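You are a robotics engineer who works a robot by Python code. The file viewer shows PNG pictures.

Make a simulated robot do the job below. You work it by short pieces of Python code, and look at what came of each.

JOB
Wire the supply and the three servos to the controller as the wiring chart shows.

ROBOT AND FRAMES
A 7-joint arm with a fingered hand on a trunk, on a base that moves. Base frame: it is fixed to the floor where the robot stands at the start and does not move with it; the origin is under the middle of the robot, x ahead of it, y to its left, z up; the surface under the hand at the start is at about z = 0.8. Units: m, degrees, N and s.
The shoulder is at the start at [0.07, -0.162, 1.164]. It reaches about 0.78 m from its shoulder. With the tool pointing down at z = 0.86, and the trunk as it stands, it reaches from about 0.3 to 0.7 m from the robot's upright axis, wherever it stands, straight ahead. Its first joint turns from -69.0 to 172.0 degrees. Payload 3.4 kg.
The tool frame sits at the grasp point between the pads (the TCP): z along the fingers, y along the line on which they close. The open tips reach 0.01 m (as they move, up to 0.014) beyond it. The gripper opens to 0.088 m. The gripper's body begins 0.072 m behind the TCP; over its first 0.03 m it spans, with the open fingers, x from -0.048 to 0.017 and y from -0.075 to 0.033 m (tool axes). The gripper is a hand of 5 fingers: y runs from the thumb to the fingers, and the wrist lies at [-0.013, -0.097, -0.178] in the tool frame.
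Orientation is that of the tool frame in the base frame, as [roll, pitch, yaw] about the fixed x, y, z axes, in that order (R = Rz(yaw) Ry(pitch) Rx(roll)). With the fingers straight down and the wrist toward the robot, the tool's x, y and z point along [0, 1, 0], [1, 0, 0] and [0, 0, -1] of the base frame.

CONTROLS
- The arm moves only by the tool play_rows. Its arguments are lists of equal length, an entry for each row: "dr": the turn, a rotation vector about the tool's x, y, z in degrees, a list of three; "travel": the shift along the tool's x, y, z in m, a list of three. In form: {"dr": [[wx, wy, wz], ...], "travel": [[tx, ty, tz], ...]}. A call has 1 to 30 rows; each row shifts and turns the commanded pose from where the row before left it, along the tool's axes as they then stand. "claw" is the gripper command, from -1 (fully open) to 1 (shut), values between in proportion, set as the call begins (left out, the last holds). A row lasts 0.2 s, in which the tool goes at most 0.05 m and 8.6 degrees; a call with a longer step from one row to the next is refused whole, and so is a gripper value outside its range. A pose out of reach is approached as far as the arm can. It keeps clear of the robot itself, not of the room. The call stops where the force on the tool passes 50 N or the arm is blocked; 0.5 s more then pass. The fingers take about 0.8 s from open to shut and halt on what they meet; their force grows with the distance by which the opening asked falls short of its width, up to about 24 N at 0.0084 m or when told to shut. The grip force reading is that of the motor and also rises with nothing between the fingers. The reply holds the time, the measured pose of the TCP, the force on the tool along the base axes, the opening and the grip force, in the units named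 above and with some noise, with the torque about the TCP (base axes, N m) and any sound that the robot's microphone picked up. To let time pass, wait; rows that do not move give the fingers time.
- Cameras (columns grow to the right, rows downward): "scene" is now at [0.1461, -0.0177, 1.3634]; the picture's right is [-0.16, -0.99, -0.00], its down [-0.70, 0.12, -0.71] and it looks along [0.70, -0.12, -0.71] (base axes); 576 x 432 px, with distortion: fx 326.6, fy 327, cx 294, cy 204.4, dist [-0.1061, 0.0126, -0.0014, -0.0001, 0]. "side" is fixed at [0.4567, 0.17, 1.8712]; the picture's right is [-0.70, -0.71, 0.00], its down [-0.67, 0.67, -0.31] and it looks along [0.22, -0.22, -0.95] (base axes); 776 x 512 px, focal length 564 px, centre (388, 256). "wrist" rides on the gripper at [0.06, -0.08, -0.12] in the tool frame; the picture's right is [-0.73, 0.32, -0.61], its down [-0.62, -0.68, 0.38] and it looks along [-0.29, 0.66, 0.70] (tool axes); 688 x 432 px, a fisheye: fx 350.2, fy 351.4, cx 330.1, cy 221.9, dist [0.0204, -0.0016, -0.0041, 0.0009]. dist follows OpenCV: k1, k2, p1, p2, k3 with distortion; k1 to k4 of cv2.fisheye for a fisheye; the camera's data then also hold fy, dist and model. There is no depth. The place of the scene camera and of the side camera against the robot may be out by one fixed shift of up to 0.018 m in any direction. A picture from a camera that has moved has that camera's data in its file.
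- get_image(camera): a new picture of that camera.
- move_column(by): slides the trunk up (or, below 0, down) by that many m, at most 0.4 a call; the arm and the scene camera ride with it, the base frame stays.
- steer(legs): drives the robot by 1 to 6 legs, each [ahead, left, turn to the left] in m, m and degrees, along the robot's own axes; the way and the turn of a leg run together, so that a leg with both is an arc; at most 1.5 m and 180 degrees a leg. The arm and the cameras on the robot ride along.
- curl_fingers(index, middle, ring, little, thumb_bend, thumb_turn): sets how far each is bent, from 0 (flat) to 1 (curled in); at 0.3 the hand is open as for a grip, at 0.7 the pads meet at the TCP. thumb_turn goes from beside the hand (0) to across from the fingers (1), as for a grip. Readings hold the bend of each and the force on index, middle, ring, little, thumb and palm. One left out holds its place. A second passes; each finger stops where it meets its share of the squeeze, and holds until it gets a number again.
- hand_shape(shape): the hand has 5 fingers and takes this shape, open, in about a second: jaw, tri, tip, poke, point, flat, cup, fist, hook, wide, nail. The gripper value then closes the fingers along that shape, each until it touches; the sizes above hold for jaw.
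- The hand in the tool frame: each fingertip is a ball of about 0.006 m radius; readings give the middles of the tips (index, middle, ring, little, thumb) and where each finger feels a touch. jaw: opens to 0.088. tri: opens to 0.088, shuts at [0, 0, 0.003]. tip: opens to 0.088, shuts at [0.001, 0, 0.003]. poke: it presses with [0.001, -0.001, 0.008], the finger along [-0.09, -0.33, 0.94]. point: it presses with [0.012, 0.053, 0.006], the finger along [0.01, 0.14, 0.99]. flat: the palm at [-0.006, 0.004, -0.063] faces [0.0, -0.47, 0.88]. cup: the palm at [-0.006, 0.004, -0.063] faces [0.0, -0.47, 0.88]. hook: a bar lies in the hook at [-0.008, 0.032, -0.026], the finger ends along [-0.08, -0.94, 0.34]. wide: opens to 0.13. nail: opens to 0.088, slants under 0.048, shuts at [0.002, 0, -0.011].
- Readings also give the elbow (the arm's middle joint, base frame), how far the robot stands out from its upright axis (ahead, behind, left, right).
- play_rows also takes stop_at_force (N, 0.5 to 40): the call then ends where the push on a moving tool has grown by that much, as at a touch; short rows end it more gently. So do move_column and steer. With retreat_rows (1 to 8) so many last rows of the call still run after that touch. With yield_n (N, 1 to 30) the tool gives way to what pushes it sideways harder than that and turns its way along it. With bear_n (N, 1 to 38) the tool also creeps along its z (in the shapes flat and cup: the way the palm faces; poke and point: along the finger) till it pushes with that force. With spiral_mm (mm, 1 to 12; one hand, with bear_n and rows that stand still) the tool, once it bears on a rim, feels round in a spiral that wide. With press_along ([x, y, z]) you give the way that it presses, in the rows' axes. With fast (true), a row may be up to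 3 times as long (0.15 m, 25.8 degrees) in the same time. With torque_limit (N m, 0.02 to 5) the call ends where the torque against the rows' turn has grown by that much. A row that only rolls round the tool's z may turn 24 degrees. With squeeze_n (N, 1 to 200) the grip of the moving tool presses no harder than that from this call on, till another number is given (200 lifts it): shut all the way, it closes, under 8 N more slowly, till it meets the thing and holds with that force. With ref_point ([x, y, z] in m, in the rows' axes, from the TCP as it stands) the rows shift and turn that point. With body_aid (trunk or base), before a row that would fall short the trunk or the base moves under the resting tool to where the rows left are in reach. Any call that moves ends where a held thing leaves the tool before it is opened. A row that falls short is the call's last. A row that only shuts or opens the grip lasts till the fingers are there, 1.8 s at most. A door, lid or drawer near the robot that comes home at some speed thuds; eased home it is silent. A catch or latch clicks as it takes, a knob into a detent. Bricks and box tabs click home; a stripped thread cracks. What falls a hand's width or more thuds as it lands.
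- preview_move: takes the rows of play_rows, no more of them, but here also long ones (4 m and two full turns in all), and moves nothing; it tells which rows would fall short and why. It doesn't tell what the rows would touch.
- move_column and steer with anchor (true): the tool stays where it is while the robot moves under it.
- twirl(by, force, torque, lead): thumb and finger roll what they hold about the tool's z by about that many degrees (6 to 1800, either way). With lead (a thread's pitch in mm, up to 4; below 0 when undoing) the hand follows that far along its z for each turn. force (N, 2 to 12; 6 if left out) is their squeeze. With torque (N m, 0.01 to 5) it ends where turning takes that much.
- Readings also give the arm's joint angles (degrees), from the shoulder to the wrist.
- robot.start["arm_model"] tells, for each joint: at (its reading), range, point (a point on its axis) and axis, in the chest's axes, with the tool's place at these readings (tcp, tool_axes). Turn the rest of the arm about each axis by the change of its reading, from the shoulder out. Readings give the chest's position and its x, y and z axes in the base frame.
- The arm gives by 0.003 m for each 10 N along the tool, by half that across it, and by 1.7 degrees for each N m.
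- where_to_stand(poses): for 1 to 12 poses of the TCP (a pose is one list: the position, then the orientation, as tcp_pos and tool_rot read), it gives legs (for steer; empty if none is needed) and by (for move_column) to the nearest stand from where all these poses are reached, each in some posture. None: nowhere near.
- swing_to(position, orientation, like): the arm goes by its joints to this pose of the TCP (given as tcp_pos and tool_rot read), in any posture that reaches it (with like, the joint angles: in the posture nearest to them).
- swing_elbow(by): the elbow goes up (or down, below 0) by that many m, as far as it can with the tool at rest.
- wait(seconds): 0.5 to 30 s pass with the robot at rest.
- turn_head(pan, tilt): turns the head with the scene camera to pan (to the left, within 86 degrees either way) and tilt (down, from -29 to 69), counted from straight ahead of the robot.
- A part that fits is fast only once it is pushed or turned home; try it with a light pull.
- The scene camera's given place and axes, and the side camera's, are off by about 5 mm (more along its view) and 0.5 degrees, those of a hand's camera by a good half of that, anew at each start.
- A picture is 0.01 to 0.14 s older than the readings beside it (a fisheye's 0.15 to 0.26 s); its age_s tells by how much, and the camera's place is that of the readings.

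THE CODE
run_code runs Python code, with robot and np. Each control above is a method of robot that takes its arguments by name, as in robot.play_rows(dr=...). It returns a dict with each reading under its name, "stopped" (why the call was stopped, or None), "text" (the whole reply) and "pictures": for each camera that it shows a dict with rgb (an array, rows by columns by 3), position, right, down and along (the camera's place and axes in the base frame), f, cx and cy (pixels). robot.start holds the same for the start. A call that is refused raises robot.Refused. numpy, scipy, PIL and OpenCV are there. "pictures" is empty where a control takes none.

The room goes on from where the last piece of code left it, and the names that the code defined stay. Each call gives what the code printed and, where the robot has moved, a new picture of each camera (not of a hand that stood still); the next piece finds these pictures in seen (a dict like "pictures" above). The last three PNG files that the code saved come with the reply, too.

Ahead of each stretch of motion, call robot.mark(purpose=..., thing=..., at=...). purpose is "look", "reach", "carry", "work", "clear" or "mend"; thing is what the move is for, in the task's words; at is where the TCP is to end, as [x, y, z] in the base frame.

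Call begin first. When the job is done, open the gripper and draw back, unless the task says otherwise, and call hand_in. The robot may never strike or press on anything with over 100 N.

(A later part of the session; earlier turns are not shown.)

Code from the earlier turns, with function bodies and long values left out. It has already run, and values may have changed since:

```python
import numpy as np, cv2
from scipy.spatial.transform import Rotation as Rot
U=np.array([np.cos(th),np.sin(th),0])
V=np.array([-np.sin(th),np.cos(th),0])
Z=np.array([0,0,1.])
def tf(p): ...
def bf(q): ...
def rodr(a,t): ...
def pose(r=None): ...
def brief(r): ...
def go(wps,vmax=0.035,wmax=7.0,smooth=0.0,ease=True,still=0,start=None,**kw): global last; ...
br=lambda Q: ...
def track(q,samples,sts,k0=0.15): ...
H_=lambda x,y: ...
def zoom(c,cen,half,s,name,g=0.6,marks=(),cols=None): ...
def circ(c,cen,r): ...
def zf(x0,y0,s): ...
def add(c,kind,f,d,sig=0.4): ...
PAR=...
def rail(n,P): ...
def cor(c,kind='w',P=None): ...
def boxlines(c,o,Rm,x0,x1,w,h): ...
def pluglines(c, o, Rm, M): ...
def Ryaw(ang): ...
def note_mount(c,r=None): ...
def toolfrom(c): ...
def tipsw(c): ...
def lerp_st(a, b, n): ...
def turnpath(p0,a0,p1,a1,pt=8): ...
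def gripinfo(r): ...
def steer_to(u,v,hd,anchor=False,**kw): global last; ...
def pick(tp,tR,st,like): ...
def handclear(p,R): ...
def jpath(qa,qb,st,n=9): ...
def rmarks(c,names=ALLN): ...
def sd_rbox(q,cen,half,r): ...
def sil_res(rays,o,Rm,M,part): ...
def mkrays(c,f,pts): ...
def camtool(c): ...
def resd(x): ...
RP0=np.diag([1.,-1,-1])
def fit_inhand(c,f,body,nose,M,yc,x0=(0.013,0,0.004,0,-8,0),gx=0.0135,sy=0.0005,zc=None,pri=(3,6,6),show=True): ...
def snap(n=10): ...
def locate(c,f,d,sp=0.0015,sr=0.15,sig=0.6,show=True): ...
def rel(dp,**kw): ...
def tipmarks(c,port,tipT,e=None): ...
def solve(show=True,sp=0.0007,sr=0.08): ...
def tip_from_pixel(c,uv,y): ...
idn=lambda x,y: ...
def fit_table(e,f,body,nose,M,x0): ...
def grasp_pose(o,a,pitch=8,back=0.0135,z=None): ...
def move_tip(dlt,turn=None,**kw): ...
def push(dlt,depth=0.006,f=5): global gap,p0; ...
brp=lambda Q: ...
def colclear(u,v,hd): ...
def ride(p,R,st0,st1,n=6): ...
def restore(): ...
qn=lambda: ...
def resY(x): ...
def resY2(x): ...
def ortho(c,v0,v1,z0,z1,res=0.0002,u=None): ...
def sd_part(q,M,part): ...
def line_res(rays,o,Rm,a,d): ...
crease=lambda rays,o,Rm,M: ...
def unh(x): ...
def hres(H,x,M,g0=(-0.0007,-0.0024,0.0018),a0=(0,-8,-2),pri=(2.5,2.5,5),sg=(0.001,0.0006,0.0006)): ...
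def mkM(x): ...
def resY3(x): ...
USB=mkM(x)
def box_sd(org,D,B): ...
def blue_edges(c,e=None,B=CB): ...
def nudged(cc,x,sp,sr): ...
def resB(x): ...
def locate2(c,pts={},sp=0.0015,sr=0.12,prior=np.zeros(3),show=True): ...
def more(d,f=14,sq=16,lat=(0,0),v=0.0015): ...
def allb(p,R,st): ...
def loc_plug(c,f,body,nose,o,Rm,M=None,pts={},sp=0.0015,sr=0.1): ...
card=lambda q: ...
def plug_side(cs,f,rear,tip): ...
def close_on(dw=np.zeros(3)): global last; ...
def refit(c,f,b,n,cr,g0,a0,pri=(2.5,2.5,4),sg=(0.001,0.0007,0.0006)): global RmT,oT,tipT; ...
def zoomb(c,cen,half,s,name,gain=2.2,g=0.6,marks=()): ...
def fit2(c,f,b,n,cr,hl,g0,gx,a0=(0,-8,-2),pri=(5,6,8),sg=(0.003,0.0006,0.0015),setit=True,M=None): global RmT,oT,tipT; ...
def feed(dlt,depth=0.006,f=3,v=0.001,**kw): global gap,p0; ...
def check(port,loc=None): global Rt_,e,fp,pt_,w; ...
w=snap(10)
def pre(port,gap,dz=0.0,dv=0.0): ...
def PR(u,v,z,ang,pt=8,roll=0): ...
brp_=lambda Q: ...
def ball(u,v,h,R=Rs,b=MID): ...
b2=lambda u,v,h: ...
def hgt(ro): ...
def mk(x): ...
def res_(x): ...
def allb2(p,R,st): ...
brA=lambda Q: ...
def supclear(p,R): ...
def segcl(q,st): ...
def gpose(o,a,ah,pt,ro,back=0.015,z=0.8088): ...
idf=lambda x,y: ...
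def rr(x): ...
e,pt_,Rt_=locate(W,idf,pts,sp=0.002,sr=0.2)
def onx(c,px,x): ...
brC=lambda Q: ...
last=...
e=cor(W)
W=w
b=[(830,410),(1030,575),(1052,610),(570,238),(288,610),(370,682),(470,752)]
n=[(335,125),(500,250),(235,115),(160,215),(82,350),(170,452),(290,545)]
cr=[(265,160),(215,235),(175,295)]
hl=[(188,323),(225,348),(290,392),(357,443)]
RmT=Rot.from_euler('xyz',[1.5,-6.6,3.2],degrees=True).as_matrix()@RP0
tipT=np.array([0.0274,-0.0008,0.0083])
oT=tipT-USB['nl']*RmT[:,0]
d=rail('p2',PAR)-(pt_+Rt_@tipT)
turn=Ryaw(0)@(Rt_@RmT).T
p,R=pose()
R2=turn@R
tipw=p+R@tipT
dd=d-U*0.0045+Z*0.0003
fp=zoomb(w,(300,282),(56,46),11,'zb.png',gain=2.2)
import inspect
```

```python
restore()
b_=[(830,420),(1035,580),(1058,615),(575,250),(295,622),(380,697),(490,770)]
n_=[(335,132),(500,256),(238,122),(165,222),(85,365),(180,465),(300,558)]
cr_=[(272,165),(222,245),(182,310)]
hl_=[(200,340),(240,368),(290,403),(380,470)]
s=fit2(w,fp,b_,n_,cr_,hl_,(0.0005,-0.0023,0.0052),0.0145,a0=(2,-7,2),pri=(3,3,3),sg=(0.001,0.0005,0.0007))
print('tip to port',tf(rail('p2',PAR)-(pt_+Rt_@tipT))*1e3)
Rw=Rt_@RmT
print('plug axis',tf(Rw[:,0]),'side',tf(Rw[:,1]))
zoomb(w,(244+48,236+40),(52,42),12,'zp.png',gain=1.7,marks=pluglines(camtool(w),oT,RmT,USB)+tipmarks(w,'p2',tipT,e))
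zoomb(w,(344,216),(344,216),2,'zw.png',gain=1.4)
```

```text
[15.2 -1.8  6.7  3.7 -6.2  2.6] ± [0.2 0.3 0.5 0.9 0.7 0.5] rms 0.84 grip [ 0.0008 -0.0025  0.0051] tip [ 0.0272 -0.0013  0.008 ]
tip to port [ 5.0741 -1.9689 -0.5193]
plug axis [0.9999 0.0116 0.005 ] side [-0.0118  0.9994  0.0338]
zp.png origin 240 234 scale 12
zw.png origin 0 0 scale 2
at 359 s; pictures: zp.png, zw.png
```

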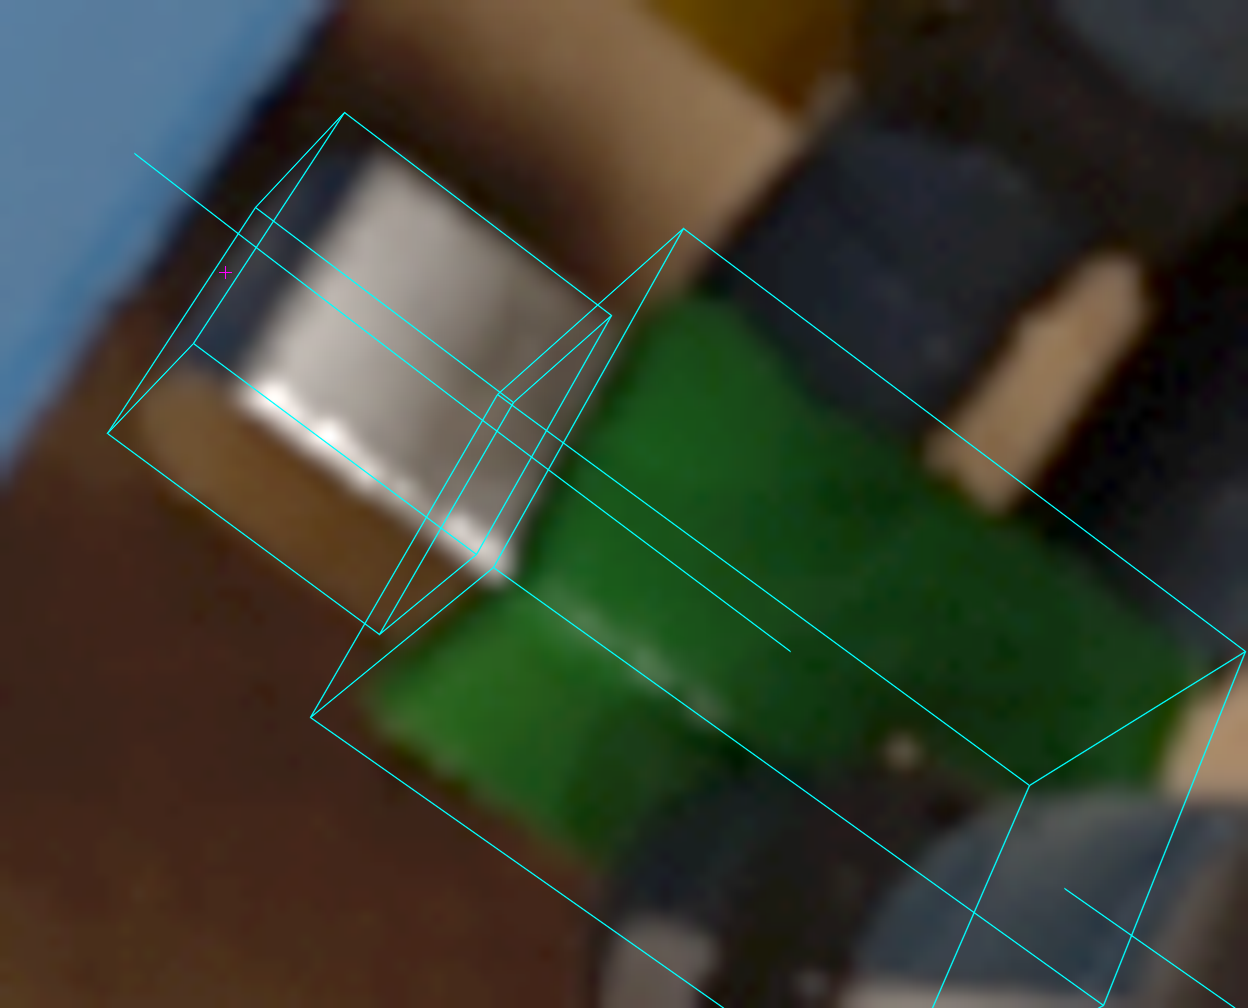

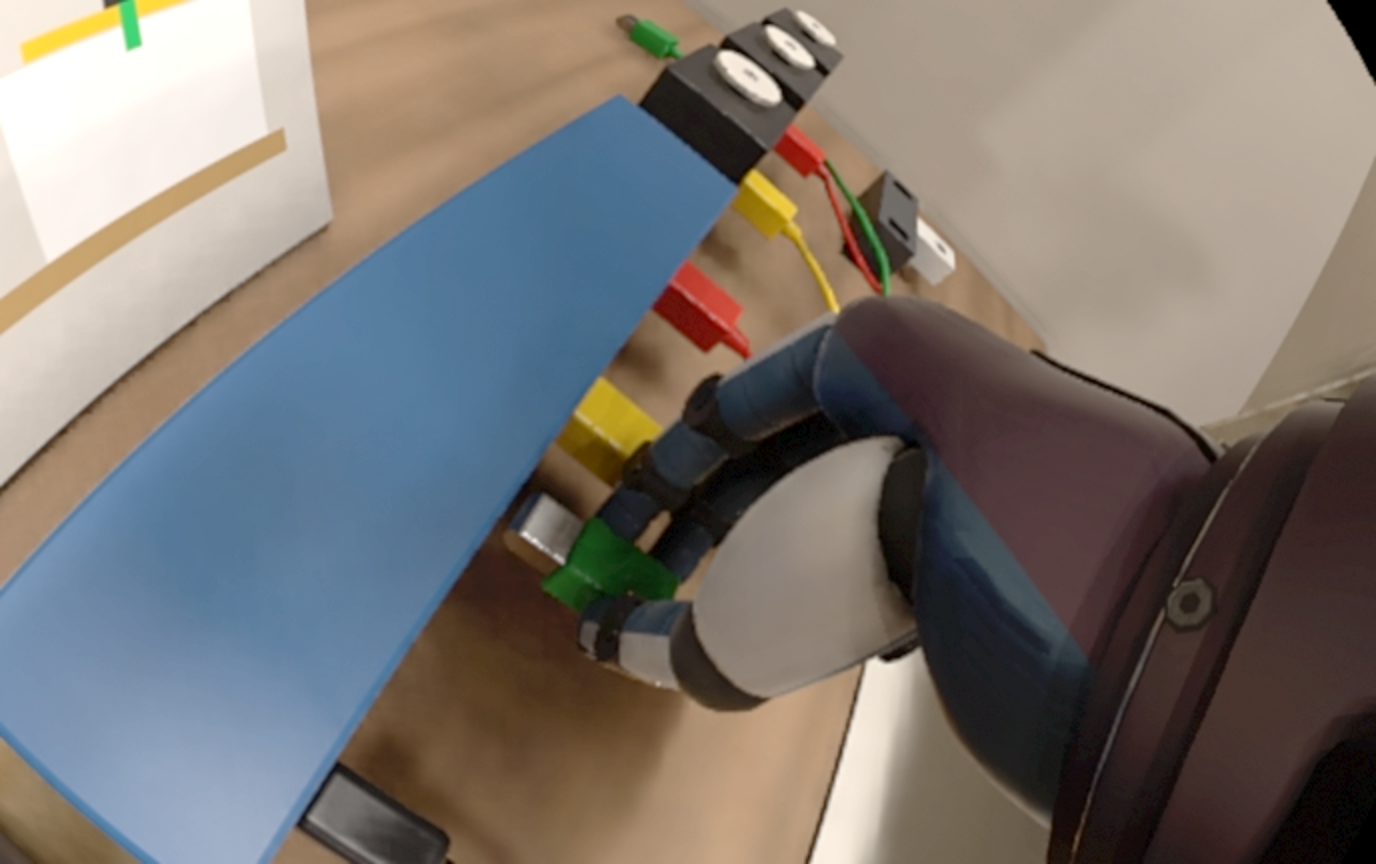

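```python
restore()
p,R=pose()
robot.mark(purpose='work',thing='green plug into controller port 2',at=[float(x) for x in p+bf([0.017,-0.002,-0.0004])])
feed(bf([0.0051,-0.0020,-0.0004]),0.007,3)
print(last['text'])
```

```text
t 362.3 stop stopped in row 12: the force on the tool changed by as much as was asked; the commanded pose now lies on the row's line, as far along as the tool got tcp(uvz) [ 0.5878 -0.1878  0.8385] x [0.9918 0.0589 0.1132] z [ 0.115  -0.0281 -0.993 ]
  F(uvz) [-1.1 -0.3  0.7] T [-0.   -0.02  0.01] w 0.01 ff 12.2 [4.7, 6.9, 0.0, 0.1, 11.3, 0.0] q [16.1, 75.2, -95.9, 91.5, 59.2, -56.1, -156.9] elb [ 0.5803 -0.1417  1.2668] chest [ 0.1197 -0.1293  1.3692]
  > touch: [[0.0087, 0.0065, 0.0027], [-0.0076, 0.0067, 0.0028], -, -, [-0.0011, -0.0091, 0.003]]
  > joints allow a turn about the tool's z of: [290.0, -110.0]
  > stopped in row 12: the force on the tool changed by as much as was asked; the commanded pose now lies on the row's line, as far along as the tool got
362.3 idx [ 8.2 10.6  3.1] mid [-8.3  9.7  3.3] th [ -0.8 -12.7   3.1] yaw 3.1 [4.7, 6.9, 0.0, 0.1, 11.3, 0.0] [0.66, 0.67, 1.0, 1.0, 0.64, 1.0]
past the face mm 2.4
clock: 362.3
tcp_pos: [0.6109, -0.0871, 0.8385]
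tool_rot: [178.0, -6.5, 13.0]
wrist_force: [-1.0, -0.5, 0.7]
wrist_torque: [0.0, -0.02, 0.01]
width: 0.01
finger_force: 12.2
shape: tri
bend: [0.66, 0.67, 1.0, 1.0, 0.64, 1.0]
finger forces: [4.7, 6.9, 0.0, 0.1, 11.3, 0.0]
fingertips: [[0.0082, 0.0106, 0.0031], [-0.0083, 0.0097, 0.0033], [-0.0215, -0.0037, -0.0549], [-0.0311, -0.0049, -0.0593], [-0.0008, -0.0127, 0.0031]]
touch: [[0.0087, 0.0065, 0.0027], [-0.0076, 0.0067, 0.0028], -, -, [-0.0011, -0.0091, 0.003]]
joint angles: [16.1, 75.2, -95.9, 91.5, 59.2, -56.1, -156.9]
elbow: [0.5958, -0.0429, 1.2668]
joints allow a turn about the tool's z of: [290.0, -110.0]
trunk travel left (down, up): [-0.855, 0.085]
robot x, y, heading: [0.1383, -0.1063, 85.9]
stands out: [0.261, 0.261, 0.261, 0.515]
chest position: [0.1396, -0.1075, 1.3692]
chest axes: [[0.0715, 0.9974, 0.0005], [-0.9974, 0.0715, 0.0021], [0.0021, -0.0007, 1.0]]
head pan, tilt: [-44.9, 60.0]
stopped in row 12: the force on the tool changed by as much as was asked; the commanded pose now lies on the row's line, as far along as the tool got
at 362 s; pictures: scene, wrist, side
```

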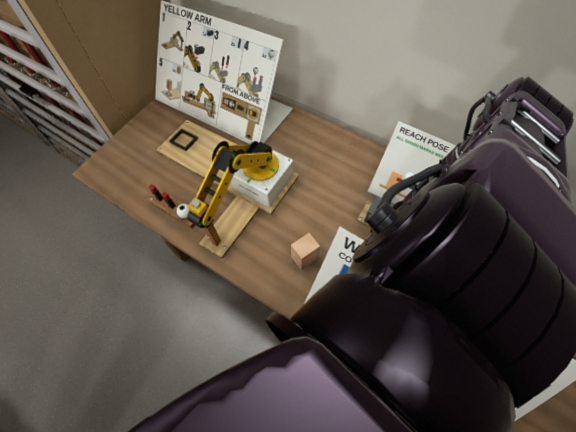

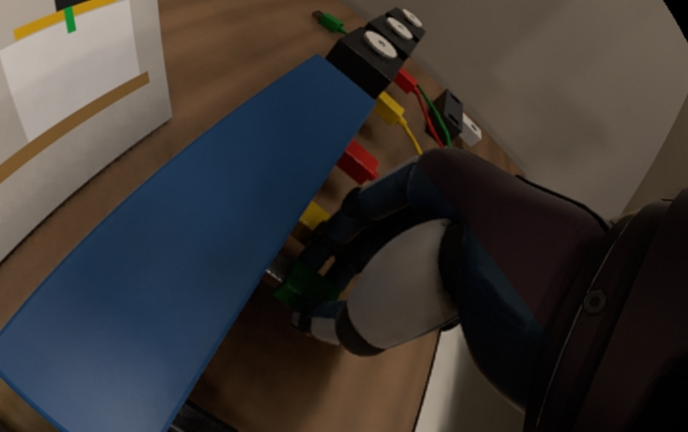

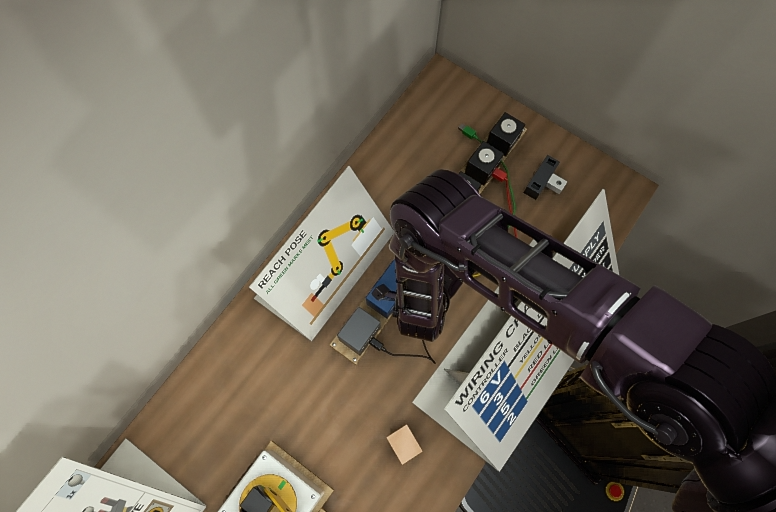

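```python
restore()
check('p2')
zoomb(w,(244+48,236+40),(52,42),12,'zp.png',gain=1.7,marks=pluglines(camtool(w),oT,RmT,USB)+tipmarks(w,'p2',tipT,e))
```

```text
70 edge pts; shift uvz mm [-0.02  0.5  -0.19] turn [-0.13  0.    0.09] rms 0.36
zp.png origin 253 240 scale 12
tip to port [-1.6533 -0.2609 -0.2605]
zp.png origin 240 234 scale 12
at 362 s; pictures: zp.png
```

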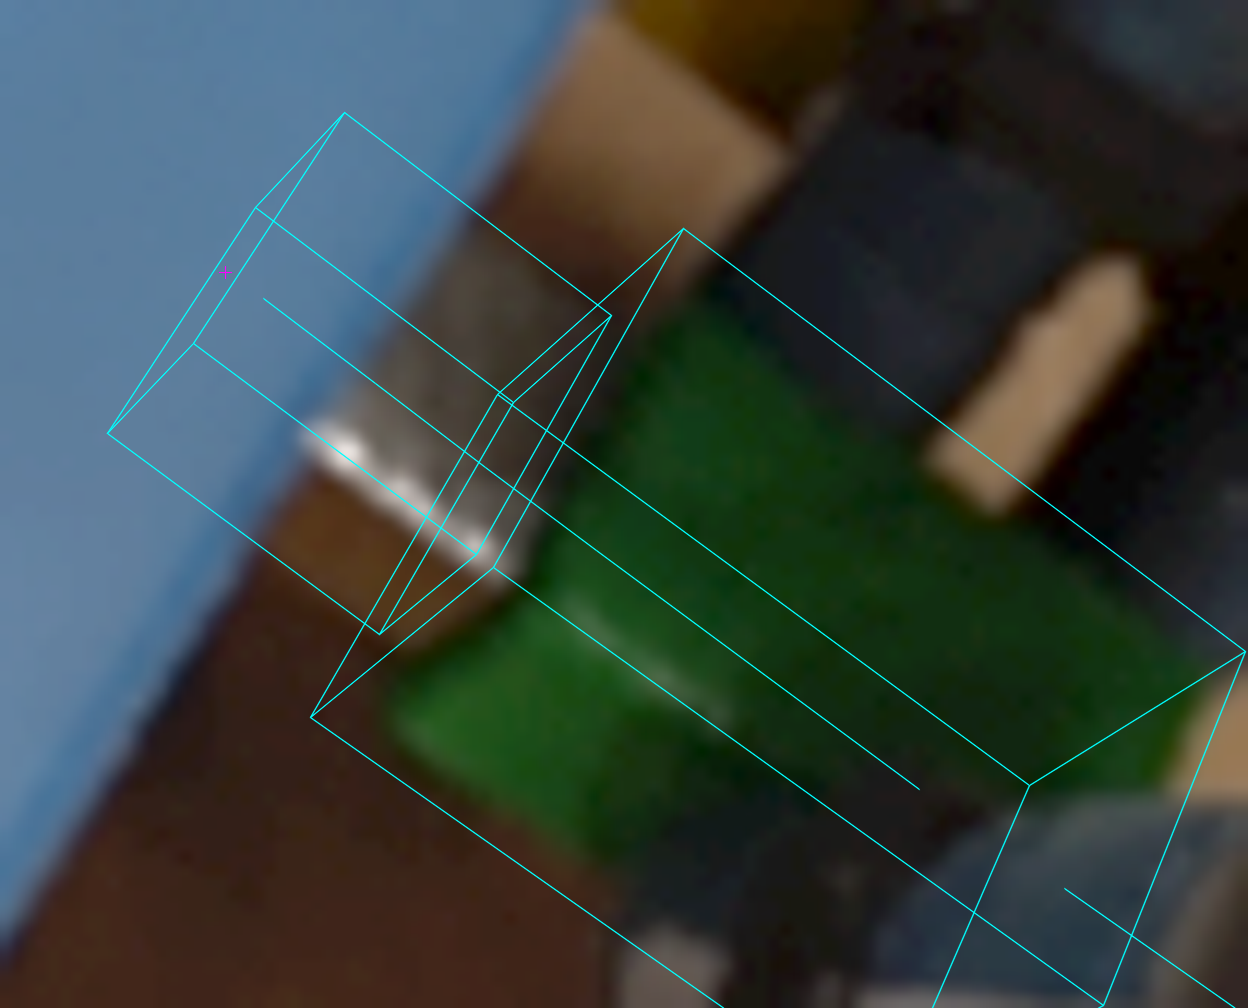

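```python
restore()
more(0.015,15,19,lat=(-0.0002,-0.0001))
print([l for l in last['text'].split('\n') if 'heard' in l])
check('p2')
zoomb(w,(244+48,236+40),(62,50),10,'zp.png',gain=1.9,marks=pluglines(camtool(w),oT,RmT,USB)+tipmarks(w,'p2',tipT,e))
```

```text
t 365.4 stop stopped in row 13: the force on the tool changed by as much as was asked; the commanded pose now lies on the row's line, as far along as the tool got tcp(uvz) [ 0.5955 -0.1887  0.8405] x [0.9934 0.0538 0.1011] z [ 0.1026 -0.0276 -0.9943]
  F(uvz) [-7.  -0.   3.9] T [-0.05  0.01  0.02] w 0.0077 ff 19.0 [7.5, 14.4, 0.0, 0.0, 19.7, 0.0] q [16.2, 75.7, -95.5, 89.7, 61.4, -55.1, -160.3] elb [ 0.5824 -0.1422  1.2664] chest [ 0.1182 -0.1286  1.3691]
  > mean force: [-15.44, -2.66, 4.52]
  > touch: [[0.007, 0.0062, 0.004], [-0.0061, 0.0075, 0.0028], -, -, [0.0003, -0.0102, 0.0023]]
  > joints allow a turn about the tool's z of: [360.0, -120.0]
  > stopped in row 13: the force on the tool changed by as much as was asked; the commanded pose now lies on the row's line, as far along as the tool got
365.4 idx [8.  9.3 2.6] mid [-6.3  8.8  2.6] th [  0.1 -13.8   1.7] yaw 2.0 [7.5, 14.4, 0.0, 0.0, 19.7, 0.0] [0.67, 0.67, 1.0, 1.0, 0.63, 1.0]
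tcp past the first touch mm 10.0
[]
70 edge pts; shift uvz mm [ 0.68  0.42 -0.95] turn [-0.04 -0.01 -0.01] rms 0.29
zp.png origin 253 240 scale 12
tip to port [-9.6165  0.6889 -1.6221]
zp.png origin 230 226 scale 10
at 365 s; pictures: scene, wrist, side, zp.png
```

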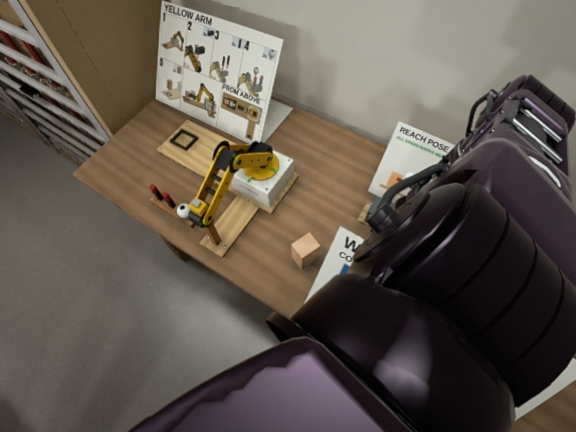

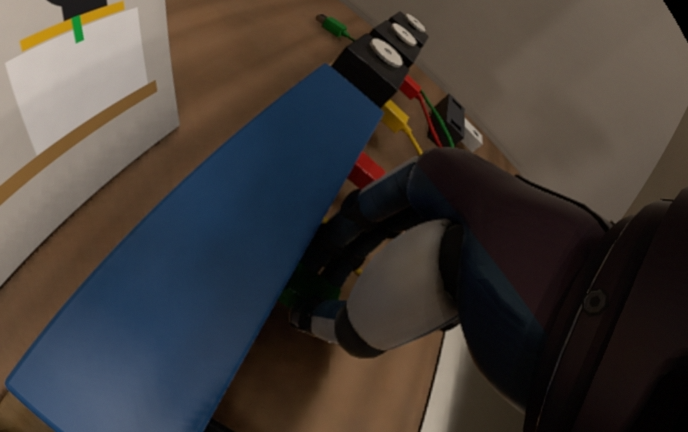

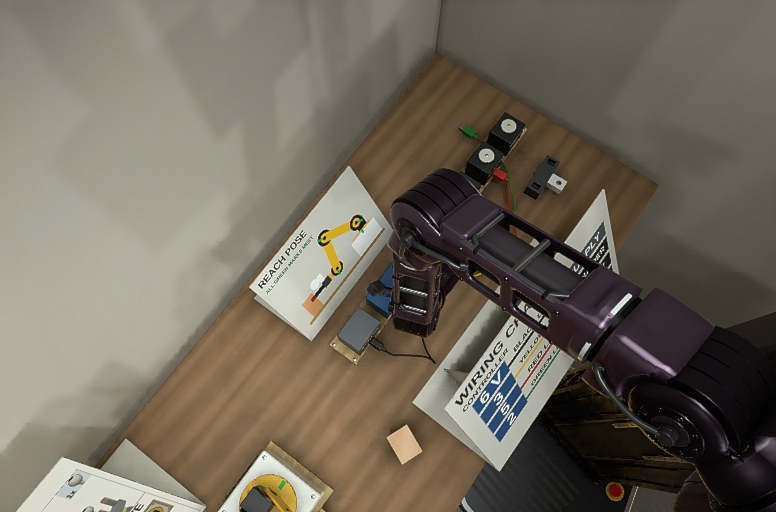

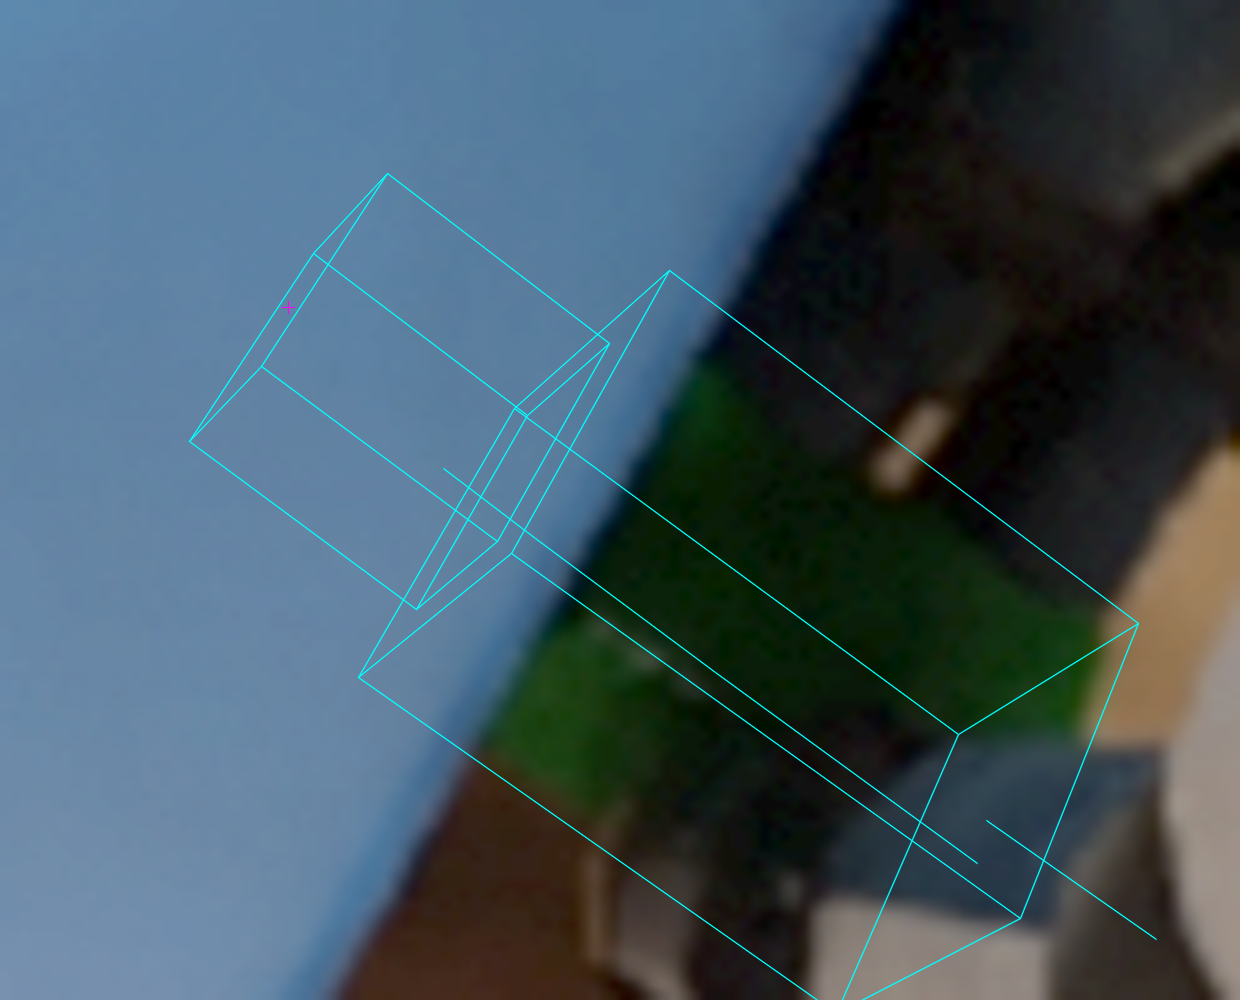

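```python
restore()
print(USB)
Rp=np.c_[U,V,Z]
oW=rail('p2',PAR)
o_t=Rt_.T@(oW-pt_); R_t=Rt_.T@Rp
fp=zoomb(w,(300,282),(62,50),10,'zp.png',gain=2.3,marks=pluglines(camtool(w),o_t,R_t,USB))
fp=zoomb(w,(300,282),(62,50),10,'zq.png',gain=2.3)
print(last['text'])
```

```text
{'L': np.float64(0.02637965305896178), 'w': np.float64(0.01660358533752251), 'h': np.float64(0.014707006373993574), 'r': np.float64(0.002778357017707822), 'nl': np.float64(0.012053009702258035), 'nw': np.float64(0.011814656865676433), 'nh': np.float64(0.007796135419718883), 'rl': 0.01, 'c': np.float64(0.0018695655528287618), 'k': np.float64(0.7335404545849054)}
zp.png origin 238 232 scale 10
zq.png origin 238 232 scale 10
clock: 365.4
tcp_pos: [0.6186, -0.0868, 0.8405]
tool_rot: [178.1, -5.8, 12.7]
wrist_force: [-6.9, -1.2, 3.9]
mean force: [-15.44, -2.66, 4.52]
wrist_torque: [-0.05, 0.0, 0.02]
width: 0.0077
finger_force: 19.0
shape: tri
bend: [0.67, 0.67, 1.0, 1.0, 0.63, 1.0]
finger forces: [7.5, 14.4, 0.0, 0.0, 19.7, 0.0]
fingertips: [[0.008, 0.0093, 0.0026], [-0.0063, 0.0088, 0.0026], [-0.0215, -0.0037, -0.0549], [-0.0311, -0.0049, -0.0593], [0.0001, -0.0138, 0.0017]]
touch: [[0.007, 0.0062, 0.004], [-0.0061, 0.0075, 0.0028], -, -, [0.0003, -0.0102, 0.0023]]
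joint angles: [16.2, 75.7, -95.5, 89.7, 61.4, -55.1, -160.3]
elbow: [0.598, -0.0431, 1.2664]
joints allow a turn about the tool's z of: [360.0, -120.0]
trunk travel left (down, up): [-0.855, 0.085]
robot x, y, heading: [0.1384, -0.1062, 85.9]
stands out: [0.261, 0.261, 0.261, 0.516]
chest position: [0.138, -0.1071, 1.3691]
chest axes: [[0.0713, 0.9975, 0.0008], [-0.9975, 0.0713, 0.0006], [0.0005, -0.0008, 1.0]]
head pan, tilt: [-44.9, 60.0]
stopped in row 13: the force on the tool changed by as much as was asked; the commanded pose now lies on the row's line, as far along as the tool got
at 365 s; pictures: zp.png, zq.png
```

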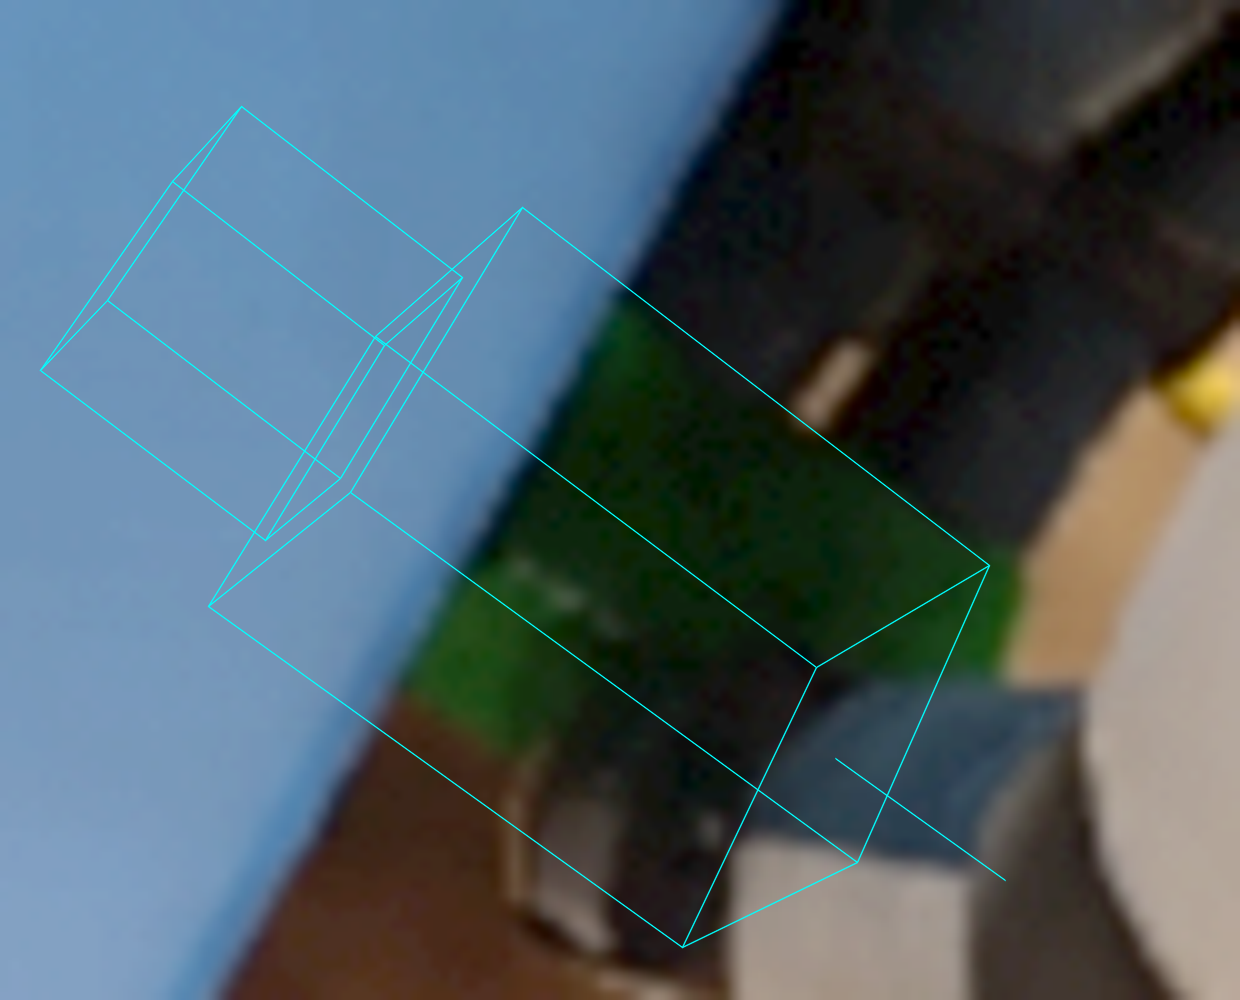

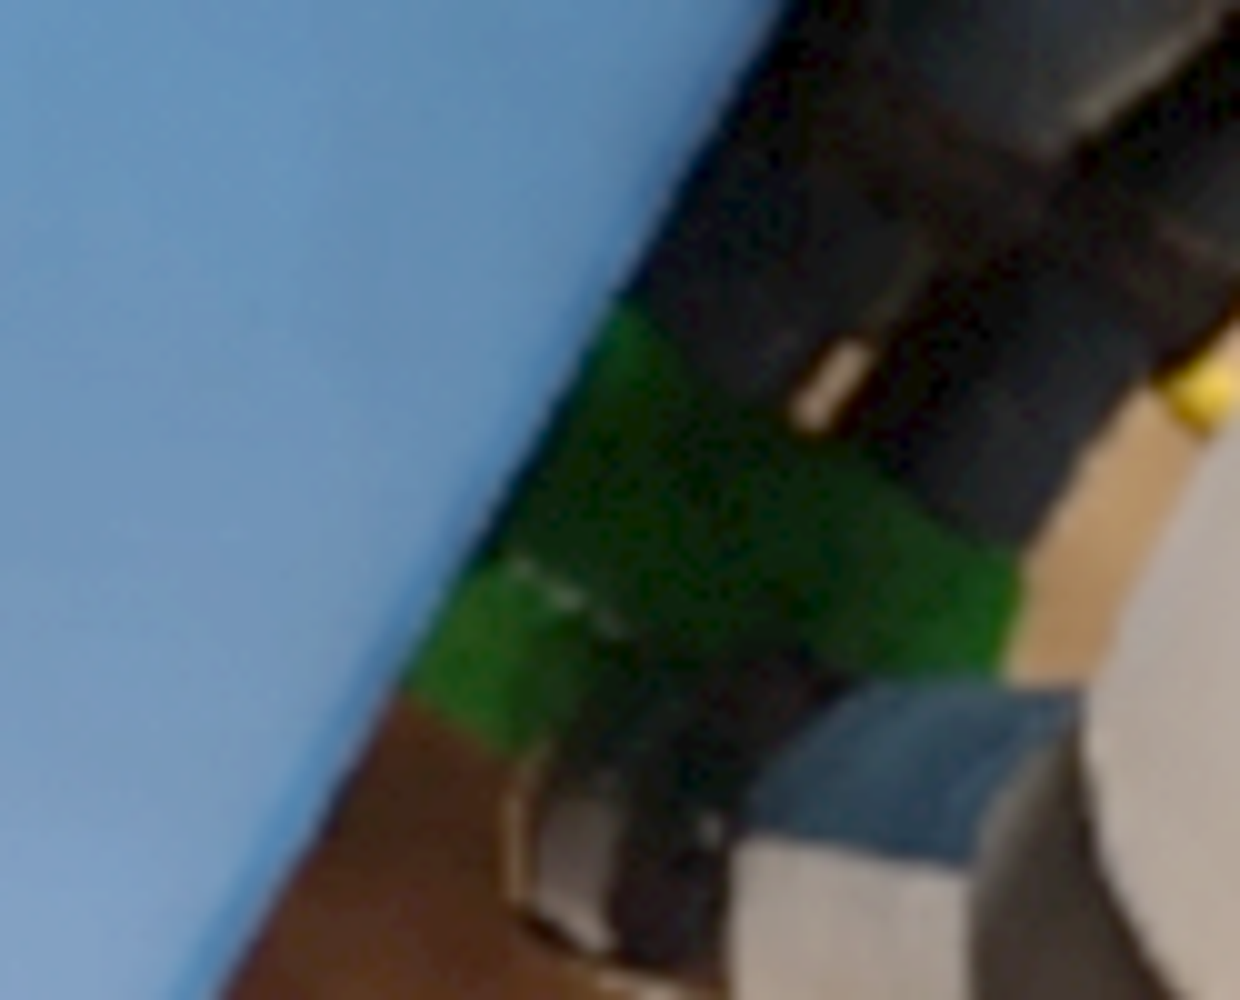

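```python
restore()
p,R=pose()
robot.mark(purpose='mend',thing='green plug in controller port 2',at=[float(x) for x in bf([0.5955,-0.1867,0.8358])])
d=R.T@bf([-0.0005,0.0015,-0.003])
last=robot.play_rows(dr=[[0,0,0]]*5,travel=[[0,0,0]]+[[float(x) for x in d/2]]*2+[[0,0,0]]*2,claw=0.64); brief(last); gripinfo(last)
check('p2')
o_t=Rt_.T@(oW-pt_); R_t=Rt_.T@Rp
print('socket centre in tool',o_t, 'tcp by camera',tf(pt_))
fp=zoomb(w,(300,282),(62,50),10,'zp.png',gain=2.3,marks=pluglines(camtool(w),o_t,R_t,USB))
```

```text
t 368.3 stop None tcp(uvz) [ 0.5954 -0.1857  0.8398] x [0.9931 0.0538 0.1045] z [ 0.1064 -0.0327 -0.9938]
  F(uvz) [-1.7  1.2  6.1] T [-0.15  0.01 -0.07] w 0.0165 ff 0.0 [0.0, 7.1, 0.0, 0.0, 0.0, 0.0] q [16.3, 75.4, -95.4, 89.4, 61.7, -55.6, -160.4] elb [ 0.5771 -0.1378  1.2655] chest [ 0.1191 -0.1281  1.3688]
  > mean force: [-2.23, 1.29, 5.82]
  > touch: [-, [-0.0047, 0.0222, 0.0009], -, -, -]
  > joints allow a turn about the tool's z of: [360.0, -120.0]
368.3 idx [ 7.7 14.3  3.7] mid [-6.1 12.   2.6] th [  0.6 -17.2   3.3] yaw 9.5 [0.0, 7.1, 0.0, 0.0, 0.0, 0.0] [0.62, 0.65, 1.0, 1.0, 0.61, 1.0]
69 edge pts; shift uvz mm [-0.72  1.15 -0.71] turn [-0.05 -0.    0.09] rms 0.32
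zp.png origin 253 240 scale 12
tip to port [-10.4578  -0.8139  -0.8773]
socket centre in tool [ 0.0166 -0.0011  0.0078] tcp by camera [ 0.5971 -0.1873  0.8391]
zp.png origin 238 232 scale 10
at 368 s; pictures: scene, wrist, side, zp.png
```

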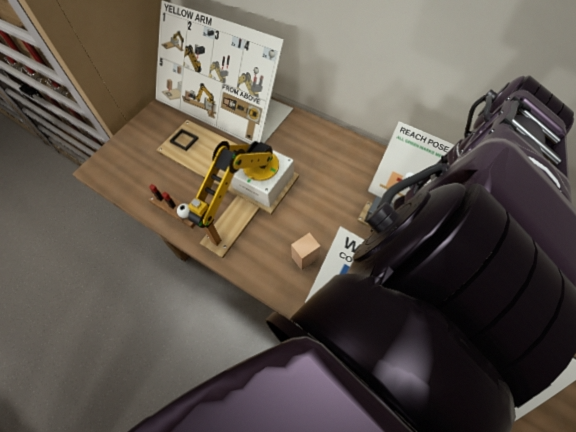

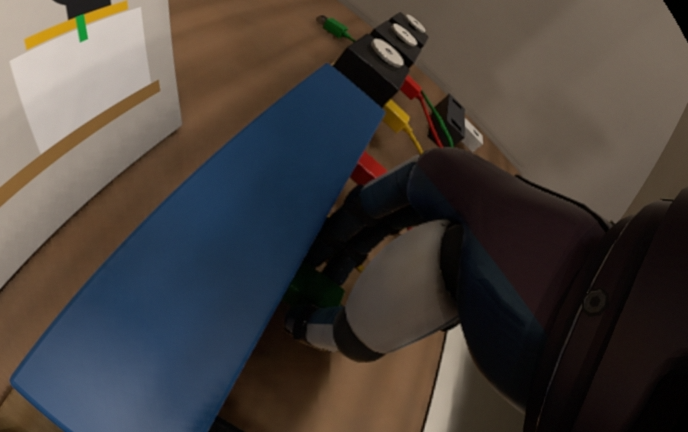

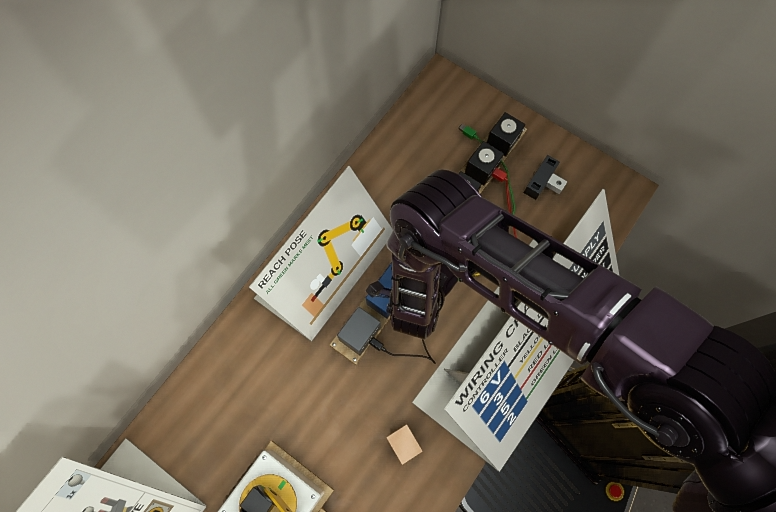

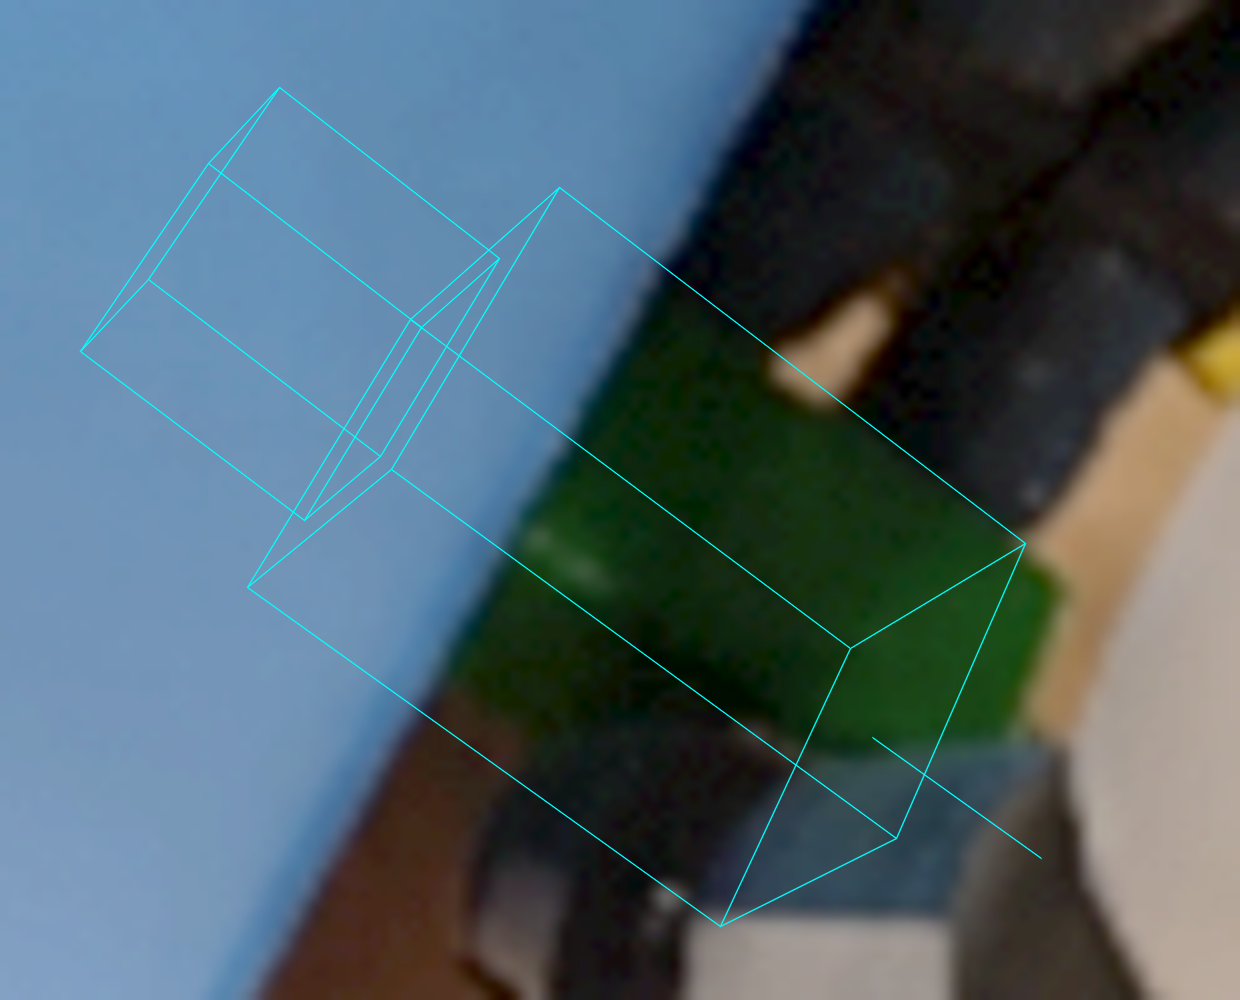

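```python
restore()
p,R=pose()
pc=p+bf([0.0003,-0.0003,-0.0022])   # commanded, from the load
Rr=rodr(U*np.radians(-8.0)) if True else None
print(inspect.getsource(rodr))
```

```text
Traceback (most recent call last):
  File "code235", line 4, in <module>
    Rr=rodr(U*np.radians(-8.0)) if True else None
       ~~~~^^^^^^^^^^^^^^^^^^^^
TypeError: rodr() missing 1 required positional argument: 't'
at 368 s; pictures: none, as the robot has not moved
```

```python
restore()
from scipy.spatial.transform import Rotation as Rot_
p,R=pose()
pc=p+bf([0.0003,-0.0003,-0.0022])   # commanded, from the load
R2=Rot_.from_rotvec(U*np.radians(-8.0)).as_matrix()@Rot_.from_rotvec(Z*np.radians(-1.5)).as_matrix()@R
print('y',tf(R2[:,1]),'z',tf(R2[:,2]),'x',tf(R2[:,0]))
assert tf(R2[:,1])[2]>0.1
tgt=bf([0.5962,-0.1853,0.8334])-R2@np.array([0,-0.0013,0.003])
print(tf(tgt))
go([(tgt,R2)],vmax=0.004,wmax=3,start=(pc,R),still=2,stop_at_force=6); gripinfo(last)
check('p2')
o_t=Rt_.T@(oW-pt_); R_t=Rt_.T@Rp
print('socket centre in tool',o_t, 'tcp by camera',tf(pt_))
fp=zoomb(w,(300,282),(62,50),10,'zp.png',gain=2.3,marks=pluglines(camtool(w),o_t,R_t,USB))
```

```text
y [ 0.0239 -0.984   0.1768] z [ 0.1055 -0.1734 -0.9792] x [0.9941 0.042  0.0996]
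[ 0.5959 -0.1861  0.8366]
t 369.7 stop None tcp(uvz) [ 0.5953 -0.1854  0.8355] x [0.9943 0.0434 0.0976] z [ 0.1035 -0.1676 -0.9804]
  F(uvz) [-0.9  3.5  3.4] T [-0.09 -0.01 -0.04] w 0.0165 ff 0.0 [0.1, 4.5, 0.0, 0.1, 0.0, 0.0] q [18.6, 71.1, -95.0, 83.9, 67.3, -64.4, -164.6] elb [ 0.5735 -0.1284  1.246 ] chest [ 0.1205 -0.1278  1.3682]
  > mean force: [-1.18, 3.71, 3.22]
  > touch: [-, [-0.0039, 0.026, 0.0022], -, -, -]
  > joints allow a turn about the tool's z of: [360.0, -90.0]
369.7 idx [ 7.7 14.3  3.7] mid [-4.8 13.2  2.8] th [  0.6 -17.2   3.3] yaw 5.0 [0.1, 4.5, 0.0, 0.1, 0.0, 0.0] [0.62, 0.63, 1.0, 1.0, 0.61, 1.0]
67 edge pts; shift uvz mm [-0.85 -0.2   0.52] turn [0.06 0.03 0.1 ] rms 0.27
zp.png origin 253 240 scale 12
tip to port [-10.9855   0.0777   2.1854]
socket centre in tool [ 0.0165 -0.0013  0.0047] tcp by camera [ 0.5975 -0.1868  0.8363]
zp.png origin 238 232 scale 10
at 370 s; pictures: scene, wrist, side, zp.png
```

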